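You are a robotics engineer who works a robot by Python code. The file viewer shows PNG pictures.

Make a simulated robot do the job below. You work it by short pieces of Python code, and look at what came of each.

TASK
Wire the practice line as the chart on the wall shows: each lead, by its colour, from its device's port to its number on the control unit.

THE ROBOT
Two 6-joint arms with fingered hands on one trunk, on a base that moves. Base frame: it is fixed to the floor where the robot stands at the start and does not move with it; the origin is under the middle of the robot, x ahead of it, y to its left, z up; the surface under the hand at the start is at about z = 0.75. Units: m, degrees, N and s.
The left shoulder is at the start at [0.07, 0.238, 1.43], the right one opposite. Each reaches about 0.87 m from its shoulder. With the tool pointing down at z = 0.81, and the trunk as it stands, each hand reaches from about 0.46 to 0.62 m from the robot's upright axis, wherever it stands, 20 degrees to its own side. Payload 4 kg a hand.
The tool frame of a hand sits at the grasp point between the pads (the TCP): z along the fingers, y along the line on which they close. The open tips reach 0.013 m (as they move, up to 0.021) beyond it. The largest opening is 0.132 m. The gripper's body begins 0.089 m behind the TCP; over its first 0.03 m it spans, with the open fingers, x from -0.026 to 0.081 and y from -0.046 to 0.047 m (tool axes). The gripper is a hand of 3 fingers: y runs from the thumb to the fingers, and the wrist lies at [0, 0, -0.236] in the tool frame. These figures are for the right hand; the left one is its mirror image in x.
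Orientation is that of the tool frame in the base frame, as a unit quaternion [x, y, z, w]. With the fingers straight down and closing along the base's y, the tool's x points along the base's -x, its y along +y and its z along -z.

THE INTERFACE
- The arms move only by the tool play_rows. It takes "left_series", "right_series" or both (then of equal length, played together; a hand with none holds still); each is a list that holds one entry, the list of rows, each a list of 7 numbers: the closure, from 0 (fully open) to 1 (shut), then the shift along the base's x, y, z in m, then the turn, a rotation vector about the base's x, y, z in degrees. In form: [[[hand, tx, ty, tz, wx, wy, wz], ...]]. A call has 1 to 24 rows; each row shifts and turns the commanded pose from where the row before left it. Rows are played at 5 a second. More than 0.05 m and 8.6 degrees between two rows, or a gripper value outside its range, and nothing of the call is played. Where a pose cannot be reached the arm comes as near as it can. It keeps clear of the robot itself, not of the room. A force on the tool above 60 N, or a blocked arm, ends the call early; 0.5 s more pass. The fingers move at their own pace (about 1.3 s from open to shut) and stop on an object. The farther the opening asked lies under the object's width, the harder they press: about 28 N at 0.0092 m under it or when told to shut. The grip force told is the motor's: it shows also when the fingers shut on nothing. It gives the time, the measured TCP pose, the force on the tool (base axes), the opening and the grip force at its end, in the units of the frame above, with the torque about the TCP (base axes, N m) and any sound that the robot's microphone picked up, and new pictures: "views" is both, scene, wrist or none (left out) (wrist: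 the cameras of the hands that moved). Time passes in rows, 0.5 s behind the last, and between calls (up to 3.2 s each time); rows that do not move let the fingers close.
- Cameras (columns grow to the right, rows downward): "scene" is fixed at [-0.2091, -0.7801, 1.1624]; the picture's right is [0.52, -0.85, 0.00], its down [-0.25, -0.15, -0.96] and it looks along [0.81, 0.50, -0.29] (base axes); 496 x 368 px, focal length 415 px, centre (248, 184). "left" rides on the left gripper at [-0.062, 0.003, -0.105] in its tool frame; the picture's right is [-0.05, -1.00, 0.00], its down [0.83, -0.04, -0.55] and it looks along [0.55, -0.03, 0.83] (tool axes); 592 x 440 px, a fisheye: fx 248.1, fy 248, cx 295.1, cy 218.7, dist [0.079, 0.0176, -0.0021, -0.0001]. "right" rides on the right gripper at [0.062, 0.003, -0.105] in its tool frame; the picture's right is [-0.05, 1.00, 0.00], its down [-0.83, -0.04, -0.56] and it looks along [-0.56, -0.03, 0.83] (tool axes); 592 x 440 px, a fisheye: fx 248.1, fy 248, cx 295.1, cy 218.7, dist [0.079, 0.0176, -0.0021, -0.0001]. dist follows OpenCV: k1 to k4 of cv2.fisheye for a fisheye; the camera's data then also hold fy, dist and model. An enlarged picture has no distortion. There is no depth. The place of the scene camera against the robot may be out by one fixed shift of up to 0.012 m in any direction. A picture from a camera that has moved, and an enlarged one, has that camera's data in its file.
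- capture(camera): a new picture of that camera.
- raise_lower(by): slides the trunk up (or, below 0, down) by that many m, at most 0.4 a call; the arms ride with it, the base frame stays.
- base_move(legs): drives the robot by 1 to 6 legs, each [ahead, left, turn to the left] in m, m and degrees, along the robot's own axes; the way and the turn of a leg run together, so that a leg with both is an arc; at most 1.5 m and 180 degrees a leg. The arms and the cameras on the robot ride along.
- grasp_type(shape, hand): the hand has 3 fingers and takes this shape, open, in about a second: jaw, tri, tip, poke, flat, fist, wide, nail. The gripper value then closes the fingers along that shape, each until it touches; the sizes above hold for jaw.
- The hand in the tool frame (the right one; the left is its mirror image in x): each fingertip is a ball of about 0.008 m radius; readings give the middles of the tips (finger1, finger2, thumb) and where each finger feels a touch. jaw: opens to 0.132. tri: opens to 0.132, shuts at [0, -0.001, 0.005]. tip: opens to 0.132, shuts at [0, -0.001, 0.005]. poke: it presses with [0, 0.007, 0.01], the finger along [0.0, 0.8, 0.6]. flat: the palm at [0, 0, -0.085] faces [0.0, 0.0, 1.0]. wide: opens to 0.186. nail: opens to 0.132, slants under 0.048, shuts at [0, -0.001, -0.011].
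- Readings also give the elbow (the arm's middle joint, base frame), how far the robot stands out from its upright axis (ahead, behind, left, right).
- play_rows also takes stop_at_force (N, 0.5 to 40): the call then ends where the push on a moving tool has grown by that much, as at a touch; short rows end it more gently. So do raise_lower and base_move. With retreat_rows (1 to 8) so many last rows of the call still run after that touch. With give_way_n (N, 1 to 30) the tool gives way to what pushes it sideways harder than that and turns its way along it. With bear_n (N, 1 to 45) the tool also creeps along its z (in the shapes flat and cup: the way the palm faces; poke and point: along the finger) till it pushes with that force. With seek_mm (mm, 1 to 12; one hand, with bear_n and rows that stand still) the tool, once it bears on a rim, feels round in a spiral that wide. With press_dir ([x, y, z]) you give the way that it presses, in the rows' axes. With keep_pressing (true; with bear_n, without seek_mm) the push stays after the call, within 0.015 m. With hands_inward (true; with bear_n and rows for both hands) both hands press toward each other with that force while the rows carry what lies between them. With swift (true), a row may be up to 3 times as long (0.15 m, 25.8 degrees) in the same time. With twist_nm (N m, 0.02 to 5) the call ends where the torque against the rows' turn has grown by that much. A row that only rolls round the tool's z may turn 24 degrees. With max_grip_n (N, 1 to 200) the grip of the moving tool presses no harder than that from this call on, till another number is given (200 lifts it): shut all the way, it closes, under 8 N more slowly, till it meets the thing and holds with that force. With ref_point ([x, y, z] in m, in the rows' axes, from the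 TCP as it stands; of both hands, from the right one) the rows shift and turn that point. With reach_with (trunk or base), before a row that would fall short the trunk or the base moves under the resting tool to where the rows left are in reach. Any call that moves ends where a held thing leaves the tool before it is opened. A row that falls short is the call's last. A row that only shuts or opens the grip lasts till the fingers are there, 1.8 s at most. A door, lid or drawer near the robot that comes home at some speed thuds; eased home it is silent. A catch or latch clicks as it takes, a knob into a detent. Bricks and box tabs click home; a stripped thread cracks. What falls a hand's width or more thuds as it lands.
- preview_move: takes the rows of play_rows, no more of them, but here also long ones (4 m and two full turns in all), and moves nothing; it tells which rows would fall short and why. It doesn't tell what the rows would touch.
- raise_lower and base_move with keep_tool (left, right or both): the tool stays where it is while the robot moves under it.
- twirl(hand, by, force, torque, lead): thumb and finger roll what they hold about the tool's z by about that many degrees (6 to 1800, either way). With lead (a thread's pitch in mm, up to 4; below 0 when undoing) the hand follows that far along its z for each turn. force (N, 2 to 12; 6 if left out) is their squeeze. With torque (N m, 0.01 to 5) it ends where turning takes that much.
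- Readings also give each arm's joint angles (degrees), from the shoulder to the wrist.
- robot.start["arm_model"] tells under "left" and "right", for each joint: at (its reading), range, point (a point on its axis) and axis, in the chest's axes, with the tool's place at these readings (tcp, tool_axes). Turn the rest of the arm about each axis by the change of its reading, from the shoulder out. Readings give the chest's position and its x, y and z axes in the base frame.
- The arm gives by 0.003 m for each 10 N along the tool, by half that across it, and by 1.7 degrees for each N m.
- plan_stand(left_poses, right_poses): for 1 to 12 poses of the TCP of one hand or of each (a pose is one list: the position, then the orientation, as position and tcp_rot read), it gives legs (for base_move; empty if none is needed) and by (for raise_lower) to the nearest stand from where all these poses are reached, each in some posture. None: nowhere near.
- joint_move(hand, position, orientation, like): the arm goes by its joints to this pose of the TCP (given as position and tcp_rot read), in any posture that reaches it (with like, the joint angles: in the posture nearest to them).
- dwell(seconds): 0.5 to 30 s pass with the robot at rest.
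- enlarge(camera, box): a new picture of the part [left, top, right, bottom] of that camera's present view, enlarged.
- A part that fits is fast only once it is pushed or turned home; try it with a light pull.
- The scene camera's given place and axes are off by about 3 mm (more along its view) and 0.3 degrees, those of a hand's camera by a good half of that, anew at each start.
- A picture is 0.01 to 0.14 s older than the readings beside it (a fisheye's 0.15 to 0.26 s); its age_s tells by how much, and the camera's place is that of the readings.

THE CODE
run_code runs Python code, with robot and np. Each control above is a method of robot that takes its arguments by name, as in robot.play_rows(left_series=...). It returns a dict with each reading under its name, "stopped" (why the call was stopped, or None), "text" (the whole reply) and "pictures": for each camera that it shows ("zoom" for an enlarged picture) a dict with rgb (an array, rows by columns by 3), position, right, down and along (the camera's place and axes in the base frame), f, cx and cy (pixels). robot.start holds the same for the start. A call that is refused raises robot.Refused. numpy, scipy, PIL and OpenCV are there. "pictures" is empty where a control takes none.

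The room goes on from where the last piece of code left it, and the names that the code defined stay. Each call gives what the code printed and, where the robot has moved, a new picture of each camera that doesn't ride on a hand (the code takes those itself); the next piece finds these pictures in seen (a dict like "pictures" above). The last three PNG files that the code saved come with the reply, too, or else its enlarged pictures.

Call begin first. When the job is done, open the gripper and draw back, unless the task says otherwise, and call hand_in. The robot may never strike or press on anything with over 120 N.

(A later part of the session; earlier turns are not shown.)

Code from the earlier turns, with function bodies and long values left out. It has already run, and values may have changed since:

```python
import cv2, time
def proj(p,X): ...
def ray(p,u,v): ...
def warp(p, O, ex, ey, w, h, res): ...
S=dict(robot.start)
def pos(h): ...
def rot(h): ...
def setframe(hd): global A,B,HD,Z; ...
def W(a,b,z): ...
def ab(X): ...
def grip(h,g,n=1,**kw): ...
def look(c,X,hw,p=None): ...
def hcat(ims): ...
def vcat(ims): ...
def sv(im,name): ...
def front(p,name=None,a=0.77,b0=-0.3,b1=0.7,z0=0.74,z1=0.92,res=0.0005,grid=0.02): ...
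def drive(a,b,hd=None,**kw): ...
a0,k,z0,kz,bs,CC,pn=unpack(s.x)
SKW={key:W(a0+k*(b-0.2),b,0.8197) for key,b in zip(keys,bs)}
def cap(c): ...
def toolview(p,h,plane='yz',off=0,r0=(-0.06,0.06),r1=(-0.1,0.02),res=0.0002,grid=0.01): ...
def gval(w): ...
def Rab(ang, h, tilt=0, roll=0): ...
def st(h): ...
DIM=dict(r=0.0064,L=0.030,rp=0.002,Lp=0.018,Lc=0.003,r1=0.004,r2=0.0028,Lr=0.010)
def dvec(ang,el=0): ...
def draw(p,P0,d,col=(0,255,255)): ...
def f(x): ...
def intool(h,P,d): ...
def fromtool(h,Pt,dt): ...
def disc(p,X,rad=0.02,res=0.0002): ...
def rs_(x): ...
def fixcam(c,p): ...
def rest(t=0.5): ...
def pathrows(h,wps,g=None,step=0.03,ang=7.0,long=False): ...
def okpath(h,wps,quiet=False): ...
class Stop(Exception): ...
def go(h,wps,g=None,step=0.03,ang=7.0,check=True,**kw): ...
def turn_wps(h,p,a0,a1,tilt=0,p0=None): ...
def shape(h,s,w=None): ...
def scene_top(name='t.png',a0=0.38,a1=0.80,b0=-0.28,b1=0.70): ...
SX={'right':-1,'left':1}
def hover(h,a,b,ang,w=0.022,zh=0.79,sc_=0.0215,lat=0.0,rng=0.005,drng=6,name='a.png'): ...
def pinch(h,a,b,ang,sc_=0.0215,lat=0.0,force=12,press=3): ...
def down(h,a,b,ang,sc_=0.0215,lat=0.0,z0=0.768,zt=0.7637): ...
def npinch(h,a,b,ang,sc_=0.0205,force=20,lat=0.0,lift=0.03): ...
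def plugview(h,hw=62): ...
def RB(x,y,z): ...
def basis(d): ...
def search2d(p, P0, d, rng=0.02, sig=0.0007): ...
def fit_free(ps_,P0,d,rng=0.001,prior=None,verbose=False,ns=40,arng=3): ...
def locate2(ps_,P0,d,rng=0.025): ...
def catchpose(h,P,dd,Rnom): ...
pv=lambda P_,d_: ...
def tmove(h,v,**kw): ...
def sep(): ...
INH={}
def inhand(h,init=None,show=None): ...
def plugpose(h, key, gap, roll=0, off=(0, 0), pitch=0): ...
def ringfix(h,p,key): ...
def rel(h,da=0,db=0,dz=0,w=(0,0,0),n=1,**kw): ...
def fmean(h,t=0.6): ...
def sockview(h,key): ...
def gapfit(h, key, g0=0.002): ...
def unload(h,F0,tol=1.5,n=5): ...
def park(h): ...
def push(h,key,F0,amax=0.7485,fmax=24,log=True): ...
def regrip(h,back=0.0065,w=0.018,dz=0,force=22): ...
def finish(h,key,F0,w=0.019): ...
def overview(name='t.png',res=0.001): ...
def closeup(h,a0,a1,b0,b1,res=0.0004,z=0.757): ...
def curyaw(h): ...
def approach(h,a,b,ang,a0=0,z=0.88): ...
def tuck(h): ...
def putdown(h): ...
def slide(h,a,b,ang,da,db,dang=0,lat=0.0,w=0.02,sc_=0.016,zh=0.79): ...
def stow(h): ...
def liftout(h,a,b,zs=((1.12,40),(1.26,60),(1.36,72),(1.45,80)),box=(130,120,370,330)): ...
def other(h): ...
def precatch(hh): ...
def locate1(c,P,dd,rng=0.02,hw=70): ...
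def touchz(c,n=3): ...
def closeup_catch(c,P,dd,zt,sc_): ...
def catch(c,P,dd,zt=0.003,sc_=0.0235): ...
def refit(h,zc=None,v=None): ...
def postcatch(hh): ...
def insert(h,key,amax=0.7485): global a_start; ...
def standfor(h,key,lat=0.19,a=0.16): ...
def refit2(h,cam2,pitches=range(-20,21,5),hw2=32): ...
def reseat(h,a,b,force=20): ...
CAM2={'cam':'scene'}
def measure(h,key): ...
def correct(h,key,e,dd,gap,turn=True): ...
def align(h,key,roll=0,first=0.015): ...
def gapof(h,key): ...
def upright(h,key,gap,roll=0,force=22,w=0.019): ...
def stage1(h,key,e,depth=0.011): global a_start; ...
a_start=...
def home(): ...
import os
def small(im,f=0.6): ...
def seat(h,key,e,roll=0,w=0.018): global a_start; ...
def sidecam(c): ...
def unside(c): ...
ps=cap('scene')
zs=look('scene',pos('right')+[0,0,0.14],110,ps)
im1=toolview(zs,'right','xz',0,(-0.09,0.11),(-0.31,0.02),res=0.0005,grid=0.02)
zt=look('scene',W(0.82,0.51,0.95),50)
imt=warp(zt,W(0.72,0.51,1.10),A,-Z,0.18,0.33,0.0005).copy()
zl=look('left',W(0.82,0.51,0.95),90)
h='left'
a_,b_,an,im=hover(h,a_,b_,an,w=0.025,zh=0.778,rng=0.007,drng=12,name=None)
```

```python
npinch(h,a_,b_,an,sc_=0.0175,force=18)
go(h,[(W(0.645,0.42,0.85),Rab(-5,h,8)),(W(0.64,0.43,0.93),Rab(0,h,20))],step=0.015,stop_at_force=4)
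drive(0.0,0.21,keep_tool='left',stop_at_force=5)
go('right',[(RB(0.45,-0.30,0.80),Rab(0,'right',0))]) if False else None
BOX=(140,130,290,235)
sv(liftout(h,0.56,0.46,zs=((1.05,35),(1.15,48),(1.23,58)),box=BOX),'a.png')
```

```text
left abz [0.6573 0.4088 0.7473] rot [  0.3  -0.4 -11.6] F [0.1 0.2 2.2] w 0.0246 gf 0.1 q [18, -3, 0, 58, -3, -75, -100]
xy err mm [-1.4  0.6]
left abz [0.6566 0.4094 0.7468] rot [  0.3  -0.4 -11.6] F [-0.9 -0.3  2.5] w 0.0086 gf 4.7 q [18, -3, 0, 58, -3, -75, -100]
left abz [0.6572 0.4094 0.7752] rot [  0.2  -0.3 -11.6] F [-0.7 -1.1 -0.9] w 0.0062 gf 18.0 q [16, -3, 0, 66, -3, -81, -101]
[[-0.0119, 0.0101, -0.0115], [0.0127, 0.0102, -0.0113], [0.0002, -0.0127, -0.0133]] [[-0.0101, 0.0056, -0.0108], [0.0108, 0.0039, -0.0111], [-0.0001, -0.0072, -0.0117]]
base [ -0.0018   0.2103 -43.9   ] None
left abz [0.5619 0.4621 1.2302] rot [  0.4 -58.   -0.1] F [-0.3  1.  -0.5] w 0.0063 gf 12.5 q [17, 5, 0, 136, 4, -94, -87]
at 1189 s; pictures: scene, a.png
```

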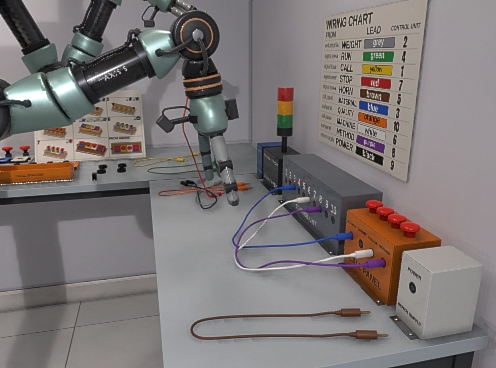

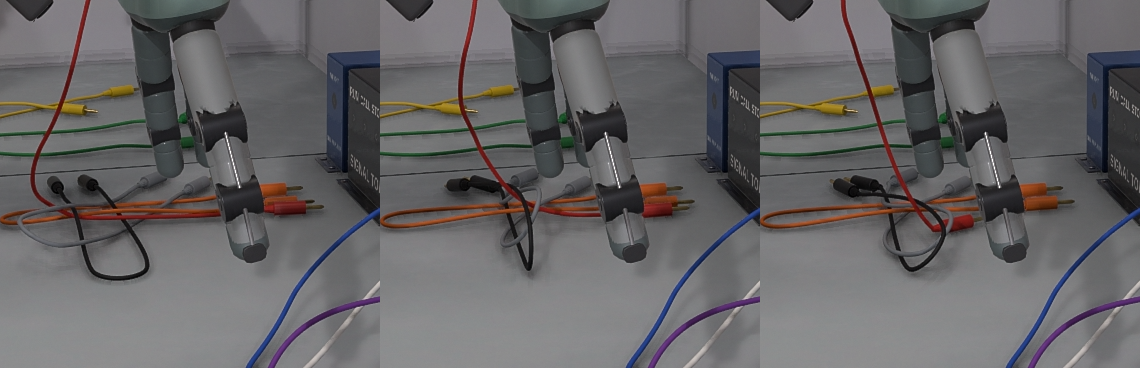

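```python
go('right',[(RB(0.36,-0.30,0.88),Rab(0,'right',0))])
sv(liftout(h,0.56,0.47,zs=((1.30,66),(1.37,73),(1.46,80)),box=BOX),'a.png')
```

```text
left abz [0.5592 0.4681 1.4609] rot [ -0.4 -79.8   0.1] F [0.5 0.5 0.3] w 0.0063 gf 12.8 q [45, 11, 0, 138, 10, -103, -81]
at 1208 s; pictures: scene, a.png
```

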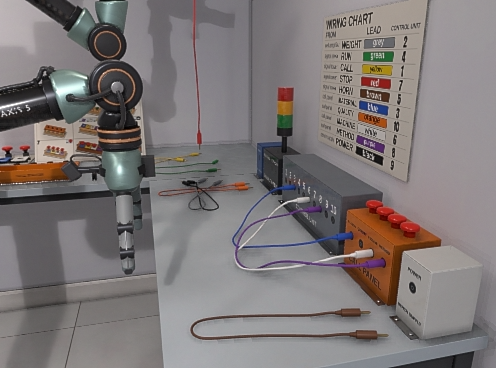

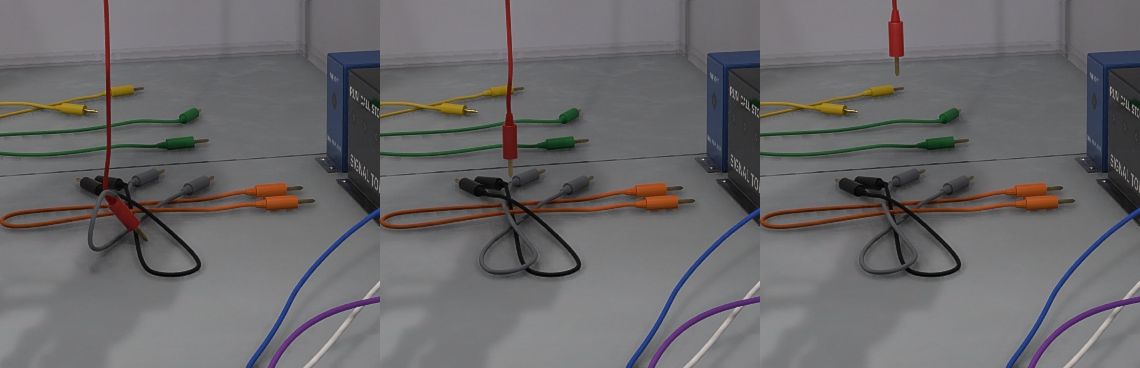

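```python
import inspect
def closeup_catch(c,P,dd,zt,sc_):
    for att in range(5):
        tgt=np.array([SX[c]*sc_,-0.0008,zt])
        for i in range(7):
            P,dd,im=locate1(c,P,dd,0.005,62); e=intool(c,P,dd)[0]-tgt
            if abs(e[0])<0.0012 and abs(e[1])<0.002 and abs(e[2])<0.001 or i==6: break
            if np.linalg.norm(e)>0.010: sv(im,'a.png'); raise Stop('catch far off')
            tmove(c,e*0.7); rest()
        zl=intool(c,P,dd)[0][2]
        grip(c,1.0,1,max_grip_n=5); tz=touchz(c); print('touch z',tz,'seen z',round(zl,4))
        if tz is not None and 0.0037<tz<0.0055: break
        grip(c,gval(0.03),2); rest(2)
        if tz is None: raise Stop('no touch')
        zt=zl-(tz-0.0046)*1.7
    else: raise Stop('no good seat')
    grip(c,1.0,2,max_grip_n=18); tz=touchz(c,2); st(c); print('touch z',tz)
def grabhang(hh,zt=0.004):
    P=precatch(hh); c=other(hh)
    P,dd,im=locate1(c,P,-Z,0.025,75); off=ab(P-pos(hh)); print(off)
    if np.linalg.norm(off-[-0.008,0,-0.546])>0.025: sv(im,'a.png'); raise Stop('odd place')
    catch(c,P,dd,zt=zt,sc_=0.0178)
    postcatch(hh)
go('right',[(RB(0.48,-0.28,0.94),Rab(0,'right',0))])
drive(0.02,0.33)
grabhang('left')
h='right'; key='7'; CAM2['cam']='scene'
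standfor(h,key)
im1=hcat([refit('left'),refit('right')])
e,im=align(h,key,roll=4); st(h)
sv(vcat([small(im1),im]),'a.png')
```

```text
base [  0.0164   0.3278 -43.8   ] None
hanging: tool mm [-20.1   5.6  84.3] dir [-0.1 -0.3] sc 1.87
[ 0.0021  0.0083 -0.5477]
hanging: tool mm [-17.5  -0.8  26.2] dir [-0.1 -0.3] sc 1.97
hanging: tool mm [-16.2  -0.5   6.4] dir [-0.3 -1.2] sc 1.91
hanging: tool mm [-19.5   0.3   5.1] dir [-0.3 -0.7] sc 1.93
hanging: tool mm [-18.6   0.2   3.3] dir [-0.1 -0.6] sc 1.88
touch z 0.004877777777777778 seen z 0.0033
right abz [0.5188 0.336  0.9699] rot [ 79.8  61.1 -80.5] F [0.3 0.6 1.1] w 0.0085 gf 17.9 q [6, -2, 0, 70, 92, -74, -14]
touch z 0.0044666666666666665
sep 0.399
base [  0.1591   0.3479 -44.    ] None
in hand left [23.7 -0.6 -2.5] [-0.6 -0.8] 1.34 zc -0.0018
in hand right [-18.   -0.8   4.9] [-2.1 -1.9] 1.63 zc 0.0059
tip-socket [-14.   -2.4  -3.6] dir [-0.   0.9] sc 1.10 ring 0.95 1.00 inhand [-21.    1.3   6.1]
tip-socket [-7.2 -0.   4.6] dir [ 0.1 -1.3] sc 1.36 ring 0.94 1.00 inhand [-15.3  -0.2   3.3]
ring weak 0.5980225205421448
tip-socket [ 0.  -0.3 -0.3] dir [ 0.1 -0.1] sc 1.36 ring 0.60 1.00 inhand [-17.2   1.    3.6]
right abz [0.7344 0.1572 0.8234] rot [4.  1.5 2.1] F [0.8 0.5 0.4] w 0.0074 gf 18.5 q [34, -3, 0, 48, 1, -82, -91]
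at 1267 s; pictures: scene, a.png
```

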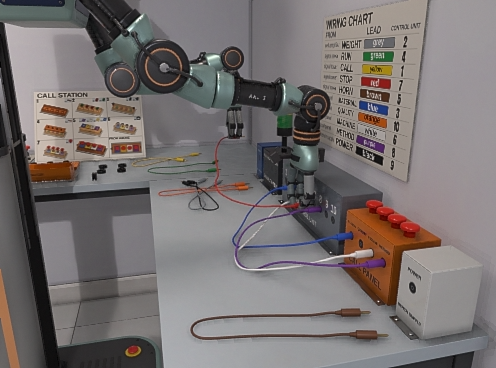

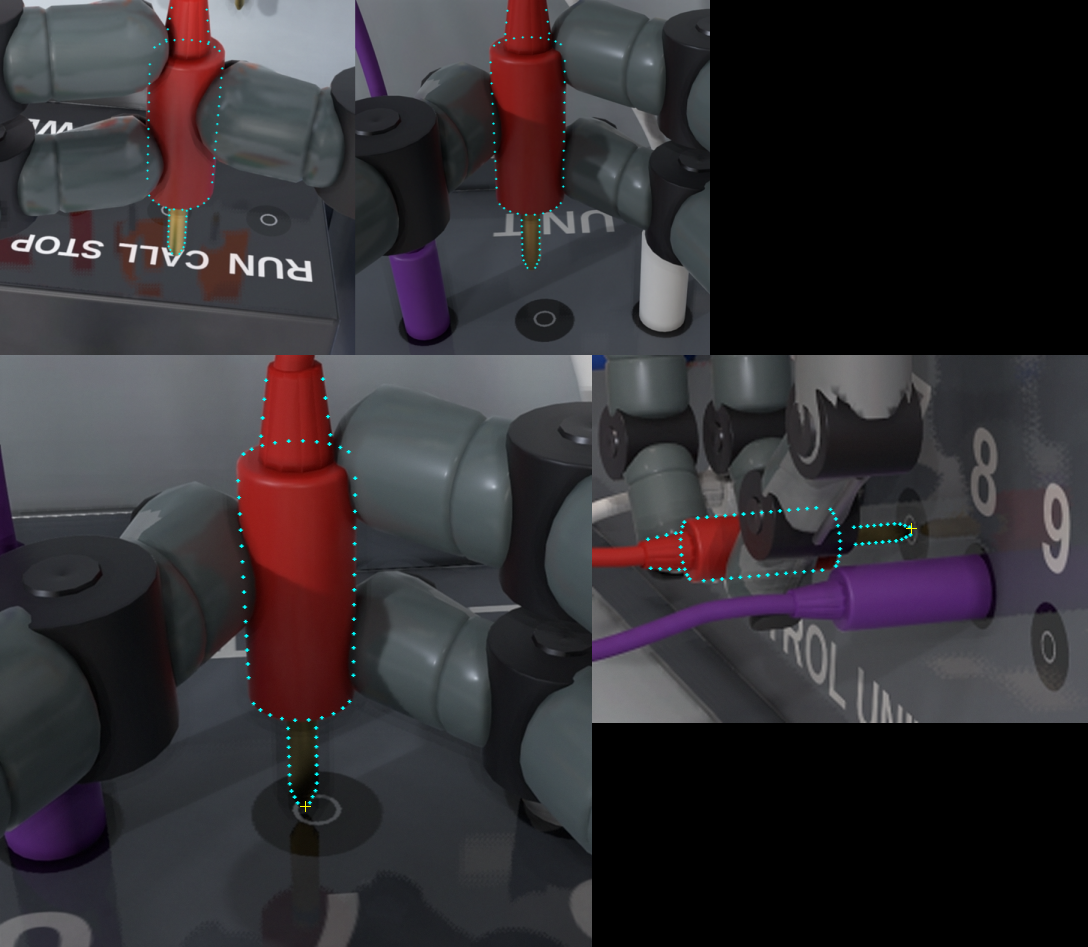

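```python
CAMT={'right':np.array([0.062,0.003,-0.105]),'left':np.array([-0.062,0.003,-0.105])}
def campos(h,p):
    return p['position']-rot(h).apply(CAMT[h]+CC[h][:3])
for i in range(4):
    rel(h,-0.001); rest(); p=cap(h); print((ab(campos(h,p)-pos(h))*1000).round(2),ab(pos(h)))
for i in range(3):
    e,dd,im=measure(h,key)
sv(im,'a.png')
```

```text
[-0.86  0.88 -0.76] [0.7341 0.1586 0.822 ]
[-0.85  1.87 -1.56] [0.7333 0.1591 0.8235]
[-1.69  2.02 -0.36] [0.7322 0.1583 0.8234]
[-1.21  0.53 -0.86] [0.7311 0.1594 0.8236]
tip-socket [-5.6 -0.9  1. ] dir [ 0.2 -0. ] sc 1.37 ring 0.93 1.00 inhand [-15.2  -0.5   2. ]
tip-socket [-5.6 -0.8  1. ] dir [ 0.2 -0. ] sc 1.38 ring 0.93 1.00 inhand [-15.1  -0.4   2. ]
tip-socket [-5.6 -0.9  1. ] dir [ 0.2 -0. ] sc 1.38 ring 0.93 1.00 inhand [-15.2  -0.5   2.1]
at 1273 s; pictures: scene, a.png
```

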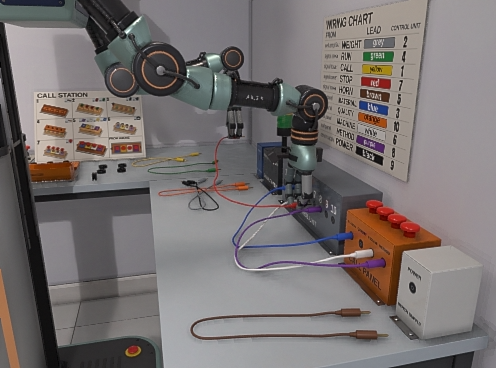

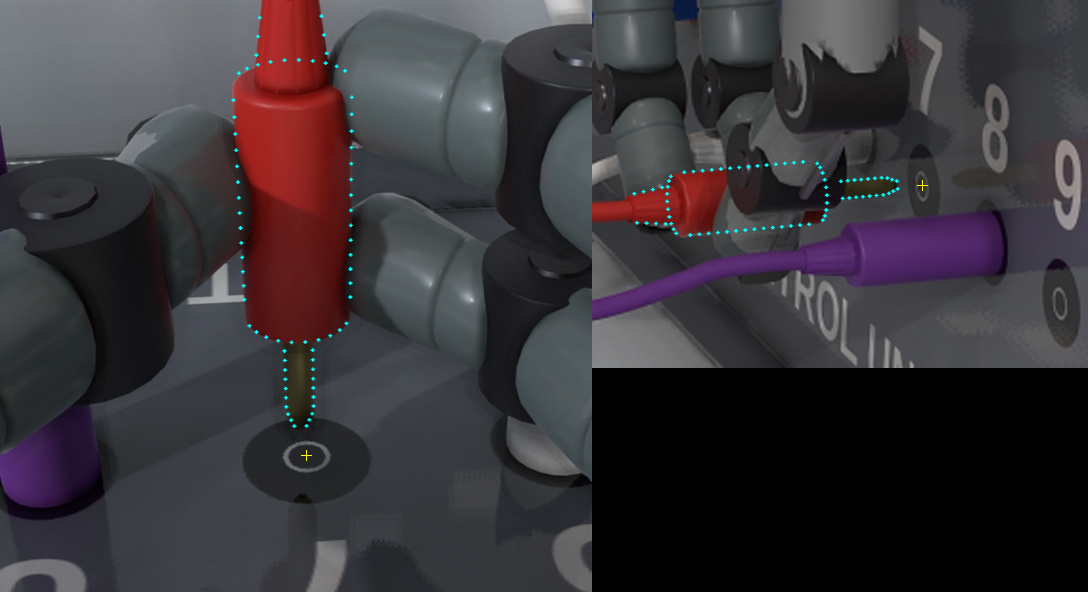

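```python
def intoolp(h,p,P,d):
    Ri=rot(h).inv(); return Ri.apply(P-campos(h,p)),Ri.apply(d)
def fromtoolp(h,p,Pt,dt): return campos(h,p)+rot(h).apply(Pt),rot(h).apply(dt)
def measure(h,key):
    rest(); P,dd=fromtool(h,*INH[h]); c2=CAM2['cam']
    v=look(h,(P+SKW[key])/2-0.014*dd,66); v,sc=ringfix(h,v,key); P,dd=fromtoolp(h,v,*INH[h])
    if c2=='scene': zs=look('scene',P+0.005*dd,16); sc2=1
    else: zs=look(c2,P+0.008*dd,28); zs,sc2=ringfix(c2,zs,key)
    u,w,s=search2d(v,P,dd,0.003,0.0004); P=v['position']+ray(v,u,w)*np.linalg.norm(P-v['position'])
    D0=np.linalg.norm(P-v['position']); d0=dd.copy()
    pv=lambda P_,d_: 0.002*((np.linalg.norm(P_-v['position'])-D0)*1000)**2+0.003*np.degrees(np.linalg.norm(np.cross(d_,d0)))**2
    P,dd,s=fit_free([v,zs],P,dd,rng=0.001,arng=1.0,prior=pv); tip=P+DIM['Lp']*dd; e=ab(tip-SKW[key]); INH[h]=intoolp(h,v,P,dd)
    print('tip-socket',(e*1000).round(1),'dir',np.degrees(ab(dd)[1:]).round(1),'sc %.2f ring %.2f %.2f'%(s,sc,sc2),'inhand',(INH[h][0]*1000).round(1))
    ims=[]
    for p in(v,zs):
        im=draw(p,P,dd); u=proj(p,SKW[key]); cv2.drawMarker(im,(int(u[0]),int(u[1])),(255,255,0),cv2.MARKER_CROSS,10,1); ims.append(im)
    MS['ok']=min(sc,sc2)>=0.6
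    return e,dd,hcat(ims)
MS={}
def align(h,key,roll=0,first=0.015,start=True):
    if start: G,Rg=plugpose(h,key,first,roll); go(h,[(G,Rg)],step=0.01)
    e,dd,im=measure(h,key)
    for i,gap in enumerate((0.006,)+(0.0036,)*7):
        if not MS['ok']: rel(h,-0.002)
        else: correct(h,key,e,dd,gap,turn=np.degrees(np.linalg.norm(np.cross(dd,A)))>0.8)
        e,dd,im=measure(h,key)
        if MS['ok'] and e[0]>-0.0052 and np.hypot(e[1],e[2])<0.0006: return e,im
    sv(im,'a.png'); raise Stop('not aligned')
def locate1(c,P,dd,rng=0.02,hw=70):
    v=look(c,P-0.006*dd,hw); best=[]
    for k_ in ((0.9,1.0,1.1) if rng>0.008 else (1.0,)):
        Pk=v['position']+(P-v['position'])*k_; u,w,s=search2d(v,Pk,dd,rng); best.append((s,v['position']+ray(v,u,w)*np.linalg.norm(Pk-v['position'])))
    P=max(best,key=lambda t:t[0])[1]
    pv=lambda P_,d_: 0.002*np.degrees(np.linalg.norm(np.cross(d_,-Z)))**2
    P,dd,sc=fit_free([v],P,dd,prior=pv); im=draw(v,P,dd); P=P+pos(c)-campos(c,v); Pt,dt=intool(c,P,dd); print('hanging: tool mm',(Pt*1000).round(1),'dir',np.degrees(ab(dd)[:2]).round(1),'sc %.2f'%sc)
    return P,dd,im
e,im=align(h,key,start=False)
im0=seat(h,key,e,roll=4,w=0.0165)
sv(small(vcat([im,im0])),'a.png')
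```

```text
tip-socket [-5.6 -0.8  1. ] dir [ 0.2 -0. ] sc 1.38 ring 0.93 1.00 inhand [-16.3  -0.9   1.2]
tip-socket [-6.3  0.6  0.7] dir [0.2 0. ] sc 1.38 ring 0.95 1.00 inhand [-17.6  -1.4   2.5]
tip-socket [-2.9  0.6 -0.1] dir [ 0.2 -0. ] sc 1.37 ring 0.90 1.00 inhand [-16.7  -1.2   1.4]
 a 734.9 F [ 0. -1. -0.]; a 737.5 F [-1. -1.  0.]; a 740.0 F [-1. -2. -1.]; a 742.6 F [-4. -1. -0.]; a 746.0 F [-4. -3.  1.]; a 746.7 F [-3. -3.  1.];
snapped False
gap about 0.0076
touch z 0.0047666666666666664
right abz [0.7383 0.1605 0.8239] rot [4.  0.  0.2] F [-0.1 -0.4  0.3] w 0.0068 gf 22.1 q [33, -3, 0, 49, 1, -81, -89]
 a 738.7 F [-4. -2.  0.]; a 739.9 F [-8. -2.  1.]; a 740.3 F [-10.  -4.   2.]; a 740.1 F [-14.  -2.   3.]; a 740.3 F [-18.  -4.   5.]; a 741.8 F [-20.  -3.   3.]; a 740.5 F [-22.  -3.   4.]; a 747.5 F [-16.  -2.   1.];
snapped True
unloaded [-5.9  0.6 -1.8] [0.7465 0.1584 0.8239]
pull: moved -0.6 mm, F [ 4.3  1.5 -2. ]
at 1316 s; pictures: scene, a.png
```

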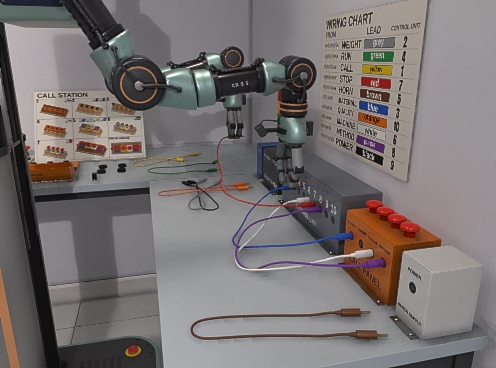

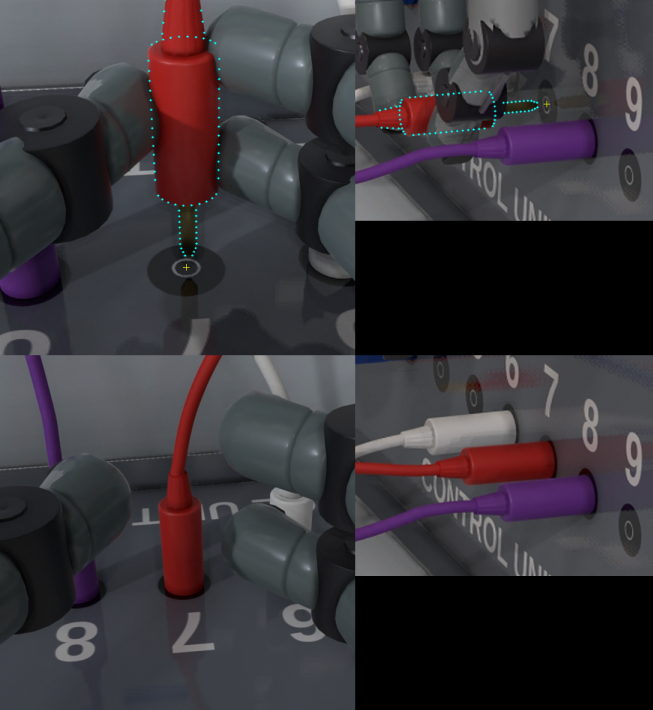

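```python
go('right',[(RB(0.50,-0.22,0.95),Rab(0,'right',10))],g=0)
h='left'; key='STOP'
standfor(h,key,lat=0.235); sidecam('right')
im1=refit2(h,'right',pitches=range(-10,11,4))
e,im=align(h,key,roll=12); st(h)
sv(im,'a.png')
```

```text
base [  0.1641   0.2615 -44.3   ] None
in hand left [22.2 -0.  -5.2] [-0.9  0.8] 1.19
tip-socket [-14.7   0.4   0.9] dir [-0.2  0.2] sc 1.06 ring 0.95 0.88 inhand [20.7 -2.  -6.2]
tip-socket [-8.5  0.1  0.7] dir [-0.2  0.3] sc 1.09 ring 0.94 0.89 inhand [20.8 -1.8 -6.2]
tip-socket [-2.6 -0.1  0.5] dir [-0.2  0.2] sc 1.05 ring 0.70 0.80 inhand [20.2 -1.8 -6.9]
left abz [0.7276 0.4965 0.8134] rot [11.9 -0.6 -1.1] F [-0.4  0.3 -0.5] w 0.0039 gf 18.2 q [30, -5, 0, 50, -17, -80, -85]
at 1329 s; pictures: scene, a.png
```

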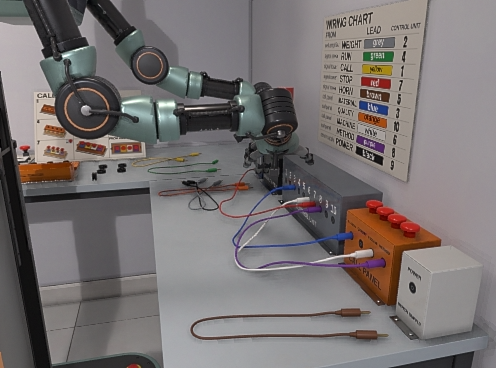

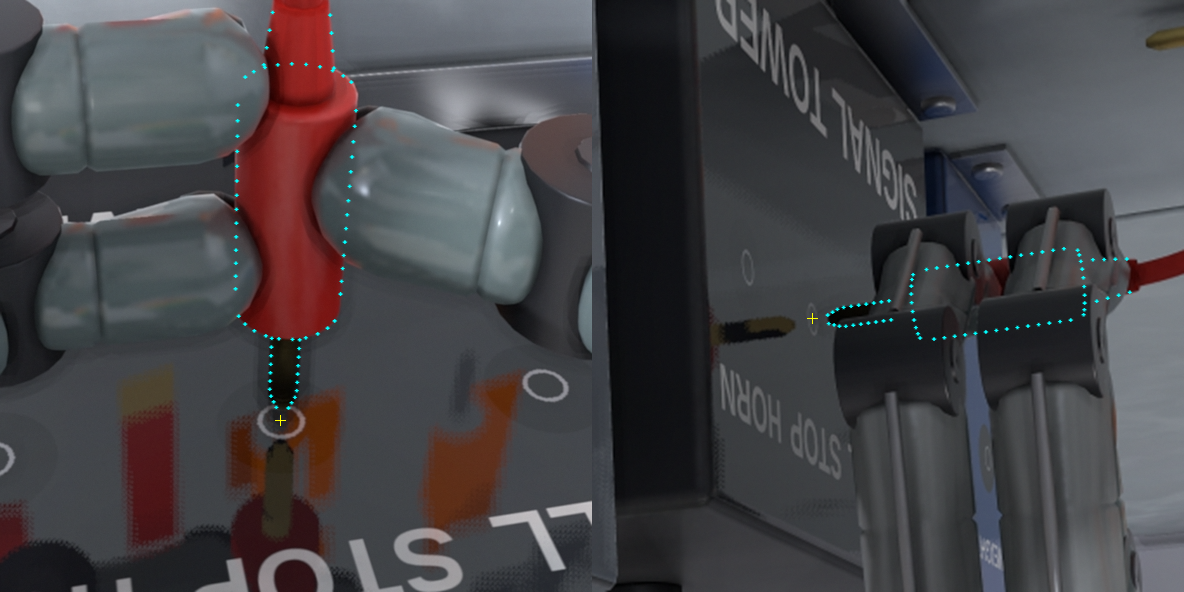

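```python
im0=seat(h,key,e,roll=12,w=0.02)
im1=look('right',SKW[key]-0.015*A,28)['rgb']
unside('right'); home()
drive(0.17,0.0)
go('right',[(W(0.68,-0.21,0.88),Rab(0,'right',0))]); rest()
sv(hcat([small(im0[:,:592]),small(im1),closeup('right',0.63,0.76,-0.28,-0.12,res=0.0003)]),'a.png')
```

```text
a 731.7 F [ 0.  0. -0.]; a 735.4 F [ 1. -0. -0.]; a 737.4 F [-2.  1.  1.]; a 740.4 F [-2. -0.  0.];
snapped False
gap about 0.008
touch z -0.009183333333333333
left abz [0.7379 0.4967 0.8086] rot [12.3  0.   0.4] F [-0.9 -0.7 -0.1] w 0.0049 gf 15.5 q [35, -5, 0, 42, -17, -78, -83]
 a 739.0 F [-5. -1.  1.]; a 740.6 F [-9. -2.  2.]; a 740.9 F [-12.  -3.   3.]; a 742.2 F [-15.  -1.   4.]; a 741.0 F [-18.  -1.   3.]; a 741.1 F [-18.   0.   4.]; a 743.9 F [-21.  -0.   6.];  >> heard: snap
 a 748.5 F [-18.   0.   4.];
snapped True
unloaded [-3.3 -0.5 -1. ] [0.7479 0.4978 0.8125]
pull: moved -1.5 mm, F [ 4.  -0.  -3.9]
base [  0.1649   0.0001 -44.7   ] None
at 1375 s; pictures: scene, a.png
```

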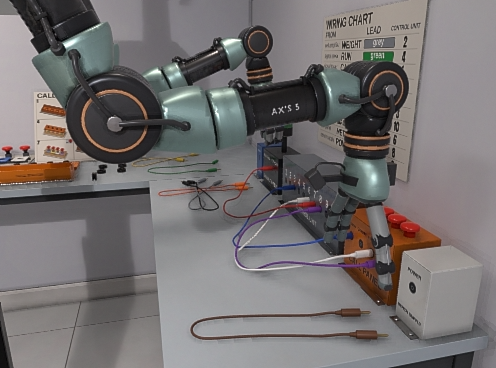

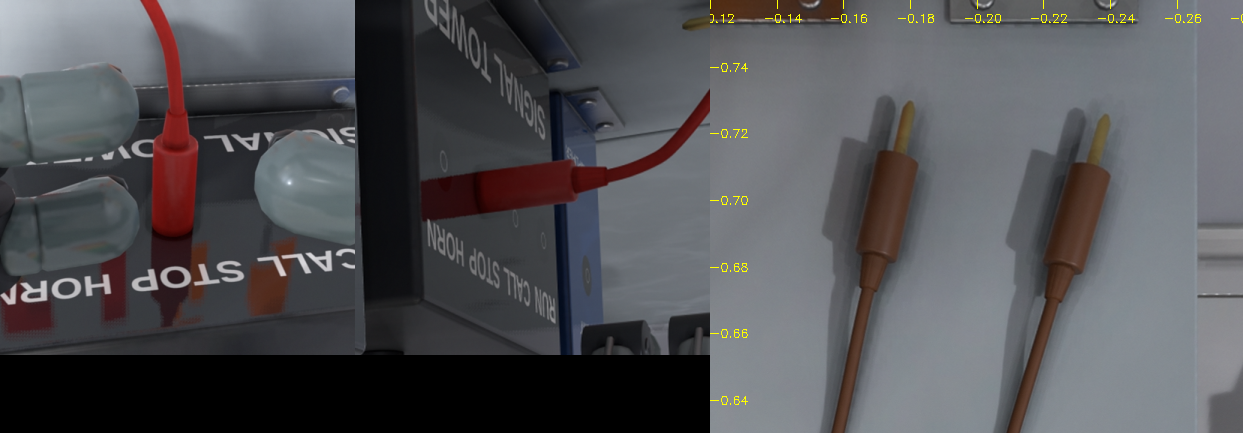

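```python
h='right'
shape(h,'nail',0.024)
a_,b_,an,im=hover(h,0.707,-0.234,-13,w=0.024,zh=0.778,rng=0.005,drng=6,name=None)
if abs(a_-0.707)>0.005 or abs(b_+0.234)>0.005: sv(im,'a.png'); raise Stop('fit')
npinch(h,a_,b_,an,sc_=0.0175,force=18,lat=-0.0007)
go(h,[(W(0.66,-0.225,0.85),Rab(-8,h,8)),(W(0.64,-0.21,0.93),Rab(0,h,20))],step=0.015,stop_at_force=4)
drive(0.0,0.02,keep_tool='right',stop_at_force=5)
im2=liftout(h,0.57,-0.20,zs=((1.15,48),(1.46,80)),box=(130,200,400,368))
sv(hcat([small(im),im2]),'a.png')
```

```text
fit 0.7089 -0.2338 -16.2 1.51
right abz [ 0.6923 -0.2281  0.7475] rot [  0.3  -0.4 -16.1] F [-0.4 -0.2 -0.1] w 0.0241 gf 0.0 q [26, -1, 0, 46, -1, -71, -74]
xy err mm [0.3 1.1]
right abz [ 0.6921 -0.2283  0.7471] rot [  0.3  -0.4 -16.1] F [ 0.3 -1.3  4. ] w 0.0088 gf 5.2 q [26, -1, 0, 45, -1, -71, -74]
right abz [ 0.6909 -0.2292  0.775 ] rot [  0.3  -0.4 -16.1] F [ 0.6 -0.1 -0.5] w 0.0068 gf 18.1 q [23, -1, 0, 56, -1, -78, -74]
[[0.0116, 0.0111, -0.0103], [-0.0117, 0.0096, -0.0107], [-0.0003, -0.0127, -0.0121]] [[0.0117, 0.0064, -0.0118], [-0.0118, 0.0046, -0.0104], [-0.0003, -0.007, -0.0108]]
base [ -0.0068   0.0163 -44.4   ] None
right abz [ 0.5685 -0.1999  1.4593] rot [  0.2 -80.   -0.1] F [-0.6  0.2 -0.2] w 0.0049 gf 17.7 q [45, -10, 0, 137, -8, -101, -97]
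at 1427 s; pictures: scene, a.png
```

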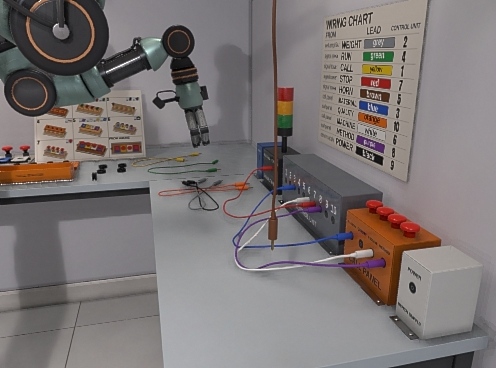

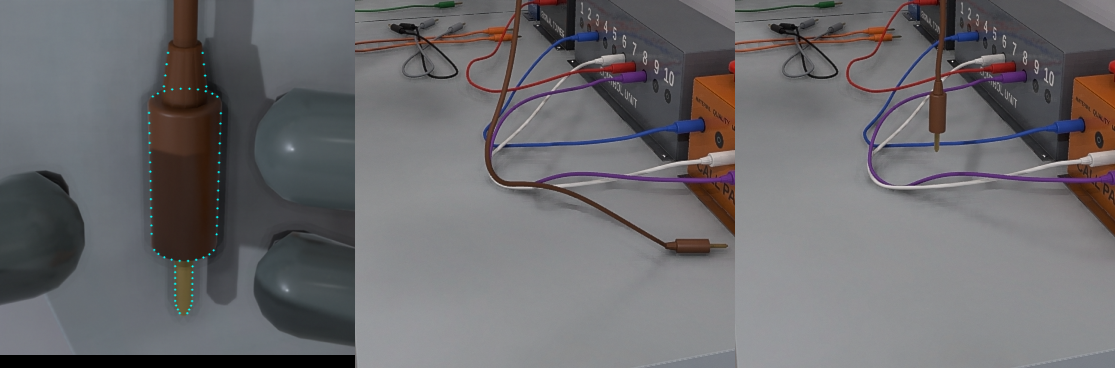

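```python
def waitin(c):
    s=1 if c=='left' else -1
    go(c,[(RB(0.51,0.125*s,0.92),Rab(0,c,0,-25*s))])
drive(0.02,0.30)
grabhang('right',zt=0.0042)
waitin('left')
h='right'; key='5'; CAM2['cam']='scene'
standfor(h,key,lat=0.235); sep()
im1=hcat([refit('left'),refit('right')])
im2=refit2(h,'scene',pitches=range(-10,11,4))
sv(small(vcat([im1,im2])),'a.png')
```

```text
base [  0.0233   0.3018 -44.4   ] None
hanging: tool mm [20.7  8.9 91. ] dir [ 0.2 -0.2] sc 1.93
[ 0.0057 -0.0111 -0.5463]
hanging: tool mm [16.8 -2.1 25. ] dir [ 0.1 -0.1] sc 2.00
hanging: tool mm [18.5 -0.2  6.2] dir [ 0.1 -0.1] sc 1.97
hanging: tool mm [17.9  0.8  4.9] dir [ 0.1 -0.1] sc 1.99
touch z 0.006877777777777778 seen z 0.0049
hanging: tool mm [17.7  0.5  3.4] dir [ 1.3 -1.1] sc 1.95
hanging: tool mm [16.9 -0.5  1.4] dir [ 1.4 -1.3] sc 1.97
touch z 0.0033555555555555556 seen z 0.0014
hanging: tool mm [16.5  0.9  0.8] dir [ 1.7 -0.5] sc 2.03
hanging: tool mm [18.1  0.1  2.3] dir [ 1.6 -0.9] sc 1.97
hanging: tool mm [18.1 -0.7  3.4] dir [ 1.7 -0.9] sc 1.95
touch z 0.004222222222222223 seen z 0.0034
left abz [0.5308 0.2936 0.9701] rot [-80.7  61.4  80.3] F [ 0.4 -0.4 -0.5] w 0.0079 gf 18.2 q [8, -2, 0, 68, 92, -74, -15]
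touch z 0.0044
sep 0.401
base [  0.1593   0.465  -43.9   ] None
sep 0.372
in hand left [17.6 -1.4  3.9] [-4.5  0.6] 1.4 zc 0.0036
in hand right [-17.7  -0.4  -4.1] [-0.8 -1.2] 1.13 zc -0.0031
in hand right [-16.7  -0.3  -5.5] [-0.9 -0.4] 1.02
at 1499 s; pictures: scene, a.png
```

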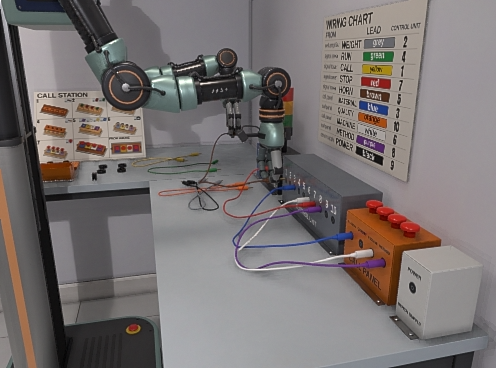

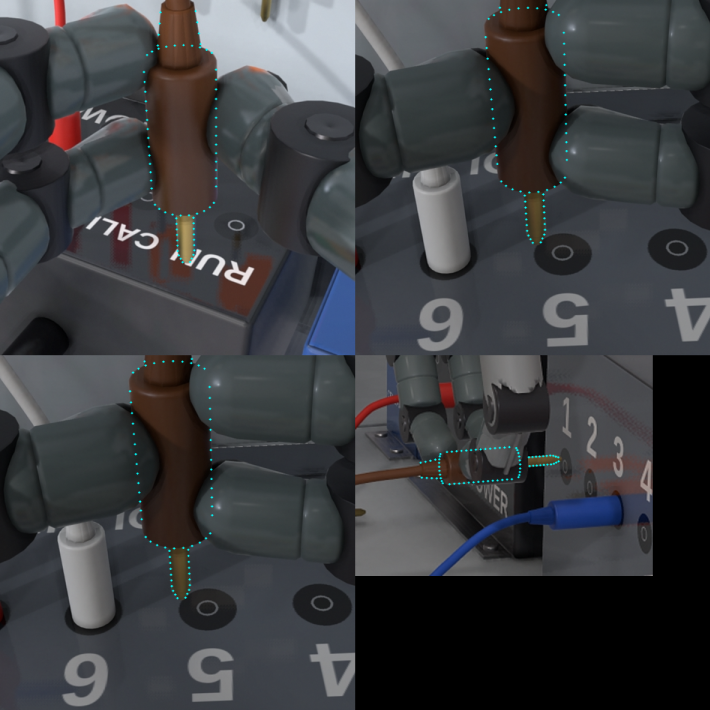

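```python
e,im=align(h,key,roll=-13); st(h)
sv(im,'b.png')
im0=seat(h,key,e,roll=-13,w=0.018)
sv(small(vcat([im,im0])),'a.png'); os.remove('b.png')
```

```text
tip-socket [-15.1  -2.1   0.8] dir [-0.2 -0.2] sc 1.12 ring 0.93 1.00 inhand [-18.5  -2.5  -7.1]
tip-socket [-6.7  1.  -0.3] dir [-0.3 -0.3] sc 1.11 ring 0.93 1.00 inhand [-18.2  -2.7  -7.4]
tip-socket [-3.7 -0.3  1.5] dir [-0.2 -0.2] sc 1.08 ring 0.75 1.00 inhand [-18.8  -2.7  -6.8]
tip-socket [-3.5 -0.8  0.2] dir [-0.2 -0.2] sc 1.11 ring 0.87 1.00 inhand [-18.3  -2.9  -7. ]
tip-socket [-2.9  0.3 -0. ] dir [-0.3 -0.2] sc 1.10 ring 0.82 1.00 inhand [-17.2  -2.7  -8.1]
right abz [0.7309 0.2295 0.8145] rot [-12.9   0.4   0.6] F [-1.4  0.4 -0.6] w 0.0049 gf 18.3 q [33, -5, 0, 46, -18, -80, -84]
 a 732.3 F [1. 1. 1.]; a 735.0 F [1. 1. 0.]; a 737.6 F [0. 2. 2.]; a 740.0 F [-3.  2. -0.]; a 743.2 F [-2.  2.  2.]; a 744.6 F [-3.  1. -1.];
snapped False
gap about 0.0075
touch z -0.010166666666666666
right abz [0.7389 0.225  0.8092] rot [-13.1  -0.2  -0. ] F [-1.9  1.2  3.1] w 0.0066 gf 22.1 q [35, -5, 0, 41, -17, -77, -83]
 a 738.8 F [-6.  1.  6.]; a 739.7 F [-11.   2.  10.]; a 740.1 F [-15.   2.   8.]; a 741.9 F [-19.   1.  10.]; a 742.2 F [-19.   2.   9.]; a 741.0 F [-22.   1.  10.]; a 741.6 F [-25.   2.  10.];
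snapped False
Traceback (most recent call last):
  File "code103", line 4, in <module>
    im0=seat(h,key,e,roll=-13,w=0.018)
  File "code89", line 8, in seat
    if not sn: sv(sockview(h,key),'a.png'); raise Stop('no snap')
                                            ^^^^^^^^^^^^^^^^^^^^^
Stop: no snap
at 1530 s; pictures: scene, b.png, a.png
```

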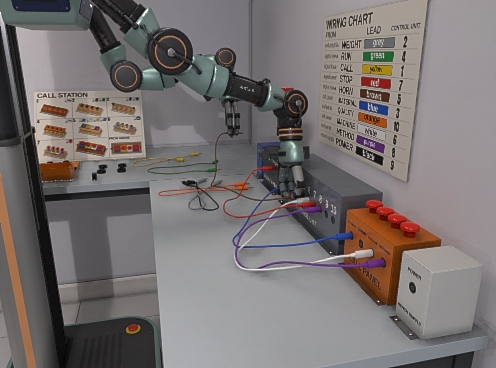

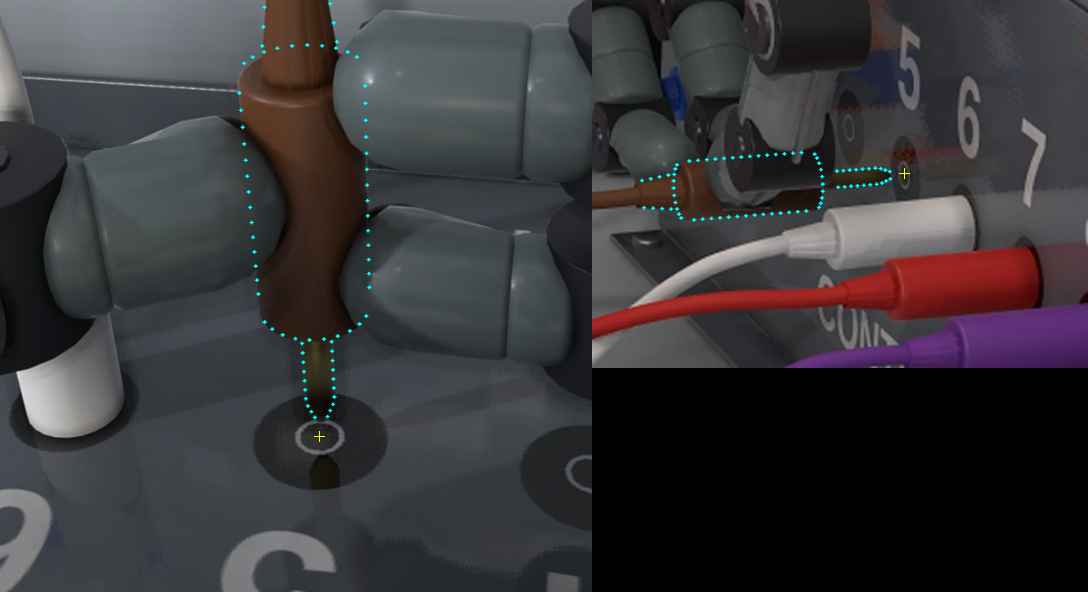

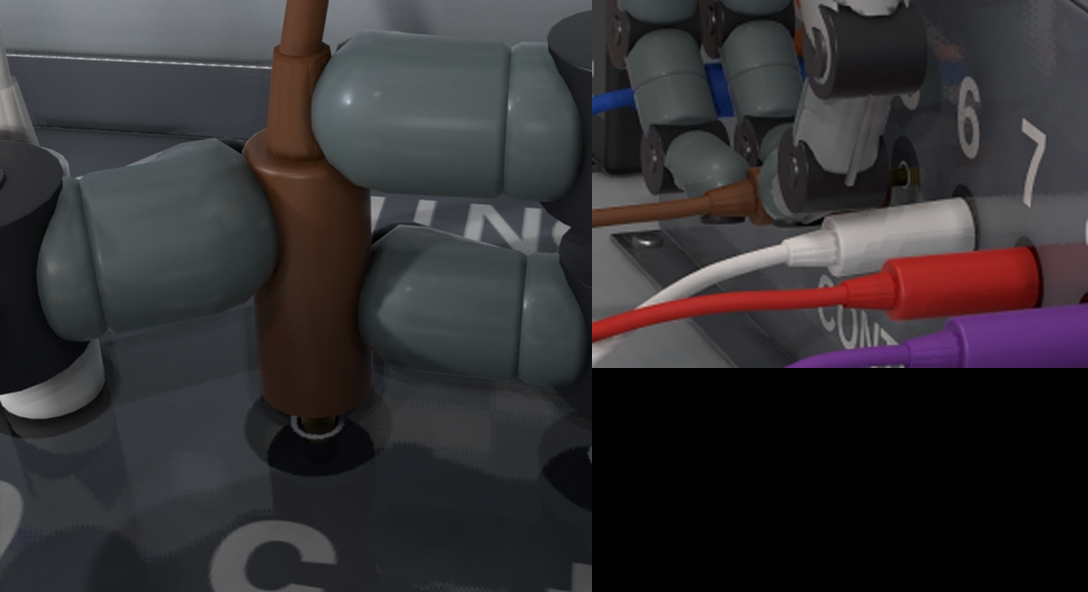

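```python
def push(h,key,F0,amax=0.7485,fmax=24,log=True):
    snapped=False
    for i in range(26):
        a=ab(pos(h))[0]; F=ab(S[h+'_ft_force'])-F0
        if a>amax: break
        lat=np.clip(np.where(np.abs(F[1:])>1.5,F[1:],0)*[0.00012,0.0002],-0.001,0.001) if i else np.zeros(2)
        adv=min(0.003 if -F[0]<6 else 0.002,max(0.001,amax-a+0.0003+(-F[0]>3)*0.001))
        if i and np.linalg.norm(F[1:])>5: adv=0
        r=rel(h,adv,lat[0],lat[1],n=2,stop_at_force=12)
        snapped='snap' in r['text']; r2=rest(0.5); snapped|='snap' in r2['text']; F=ab(S[h+'_ft_force'])-F0
        if log: print(' %.1f'%(ab(pos(h))[0]*1000),F.round(0).astype(int),end=';')
        if snapped or np.linalg.norm(F)>fmax: break
        if -F[0]>6 and ab(pos(h))[0]<a_start+0.005: print('RIM'); break
    print('\nsnapped',snapped); return snapped
F0=np.array([-0.7,0.2,-0.3])
rel(h,-0.004,0,0.0022,n=2); print(fmean(h)-F0)
a_start=0; sn=push(h,key,F0,amax=0.7505,fmax=28)
if sn: im0=finish(h,key,F0,w=0.018)
else: im0=sockview(h,key)
sv(small(im0),'a.png')
```

```text
[-12.9958   1.7964   2.7   ]
  >> heard: snap
 747.9 [-10   1   0];
snapped True
unloaded [-2.3  0.8 -0.1] [0.7467 0.2262 0.8119]
pull: moved -0.5 mm, F [ 3.5 -0.2  0. ]
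at 1545 s; pictures: scene, a.png
```

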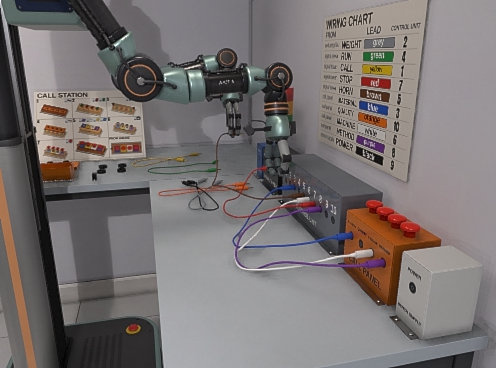

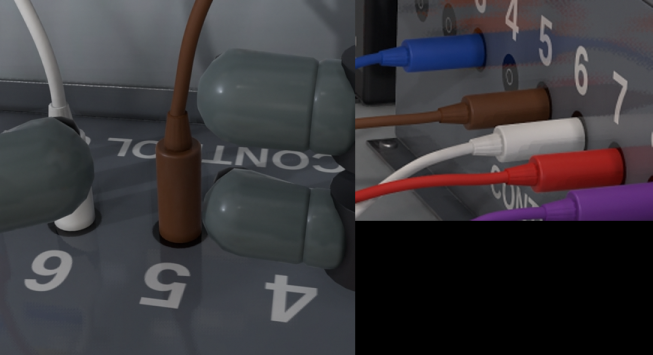

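```python
go('right',[(RB(0.50,-0.23,0.95),Rab(0,'right',10))],g=0)
h='left'; key='HORN'
standfor(h,key,lat=0.19); sidecam('right')
im1=refit2(h,'right',pitches=range(-8,9,4))
e,im=align(h,key,roll=0); st(h)
sv(im,'a.png')
im0=seat(h,key,e,roll=0,w=0.018)
im1=look('right',SKW[key]-0.015*A,28)['rgb']
unside('right'); home()
drive(0.08,0.27)
grip('left',0); go('left',[(W(0.59,0.52,0.95),Rab(0,'left',0))]); rest()
sv(hcat([vcat([small(im[:,:592]),small(im1)]),closeup('left',0.38,0.74,0.33,0.69,res=0.00045)]),'a.png')
```

```text
base [  0.1561   0.2683 -44.6   ] None
in hand left [18.7 -1.6  5.4] [-5.  -2.7] 1.05
tip-socket [-13.4   2.2   2.3] dir [-0.3  0.8] sc 1.06 ring 0.96 0.71 inhand [19.5 -1.6  4.6]
tip-socket [-5.8 -0.4 -0.1] dir [ 0.3 -0.6] sc 0.99 ring 0.95 0.66 inhand [19.3 -1.1  3.8]
tip-socket [-5.3  0.7 -0.2] dir [ 0.1 -3.6] sc 1.12 ring 0.95 0.65 inhand [19.  -1.   3.6]
tip-socket [-3.9  0.4 -0.4] dir [ 0.2 -1.3] sc 1.13 ring 0.89 0.63 inhand [18.7 -1.1  3.5]
left abz [0.7291 0.4583 0.8255] rot [ 0.6 -0.1 -4.4] F [ 0.6  0.3 -0.6] w 0.0074 gf 17.9 q [30, -5, 0, 54, -5, -83, -91]
 732.0 [ 0  1 -1]; 733.6 [ 0  0 -2]; 737.5 [ 0  0 -2]; 739.5 [-3  0 -1]; 743.6 [-3  0 -1];
snapped False
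gap about 0.0076
touch z 0.005066666666666666
left abz [0.7359 0.4548 0.8257] rot [ 0.2 -0.3  0. ] F [ 0.8 -0.8  0.4] w 0.0066 gf 21.9 q [31, -5, 0, 51, -5, -82, -86]
 737.5 [-4  1 -1]; 738.9 [-6  1  0]; 739.1 [-11   0   1]; 739.3 [-12   1   2]; 738.1 [-15   2   2]; 740.2 [-19   1   3]; 740.5 [-22   2   4];  >> heard: snap
 746.5 [-15   1   0];
snapped True
unloaded [-6.9 -0.1 -1.9] [0.7458 0.4555 0.8239]
pull: moved -1.0 mm, F [ 3.1  1.7 -1.5]
base [  0.086    0.2747 -44.4   ] None
at 1606 s; pictures: scene, a.png
```

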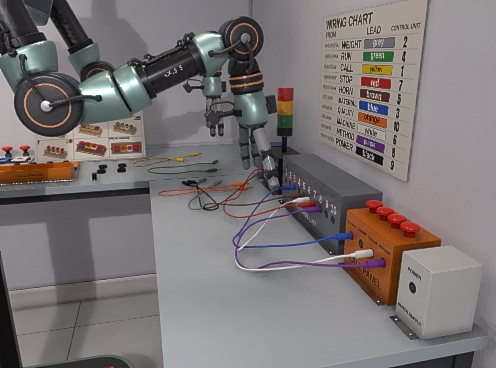

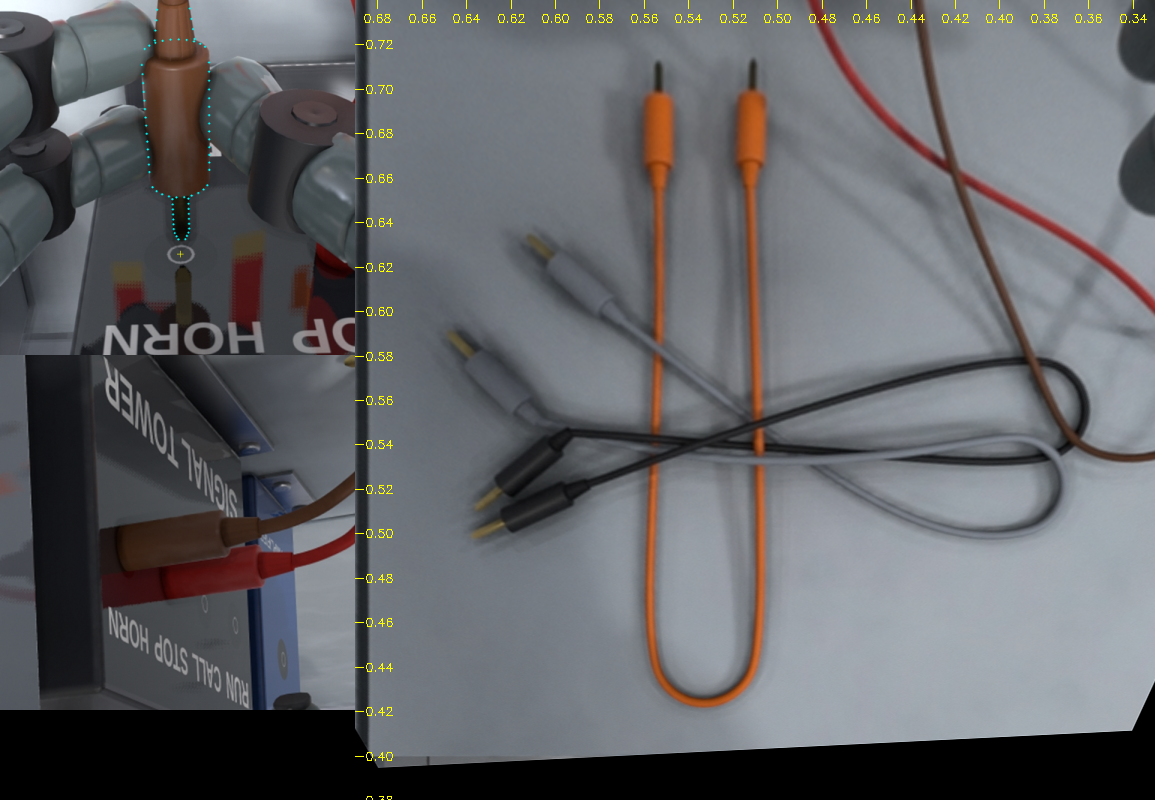

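```python
go('left',[(W(0.56,0.55,0.86),Rab(0,'left',-15))]); rest()
sv(closeup('left',0.48,0.62,0.45,0.67,res=0.00022),'a.png')
```

```text
at 1608 s; pictures: scene, a.png
```

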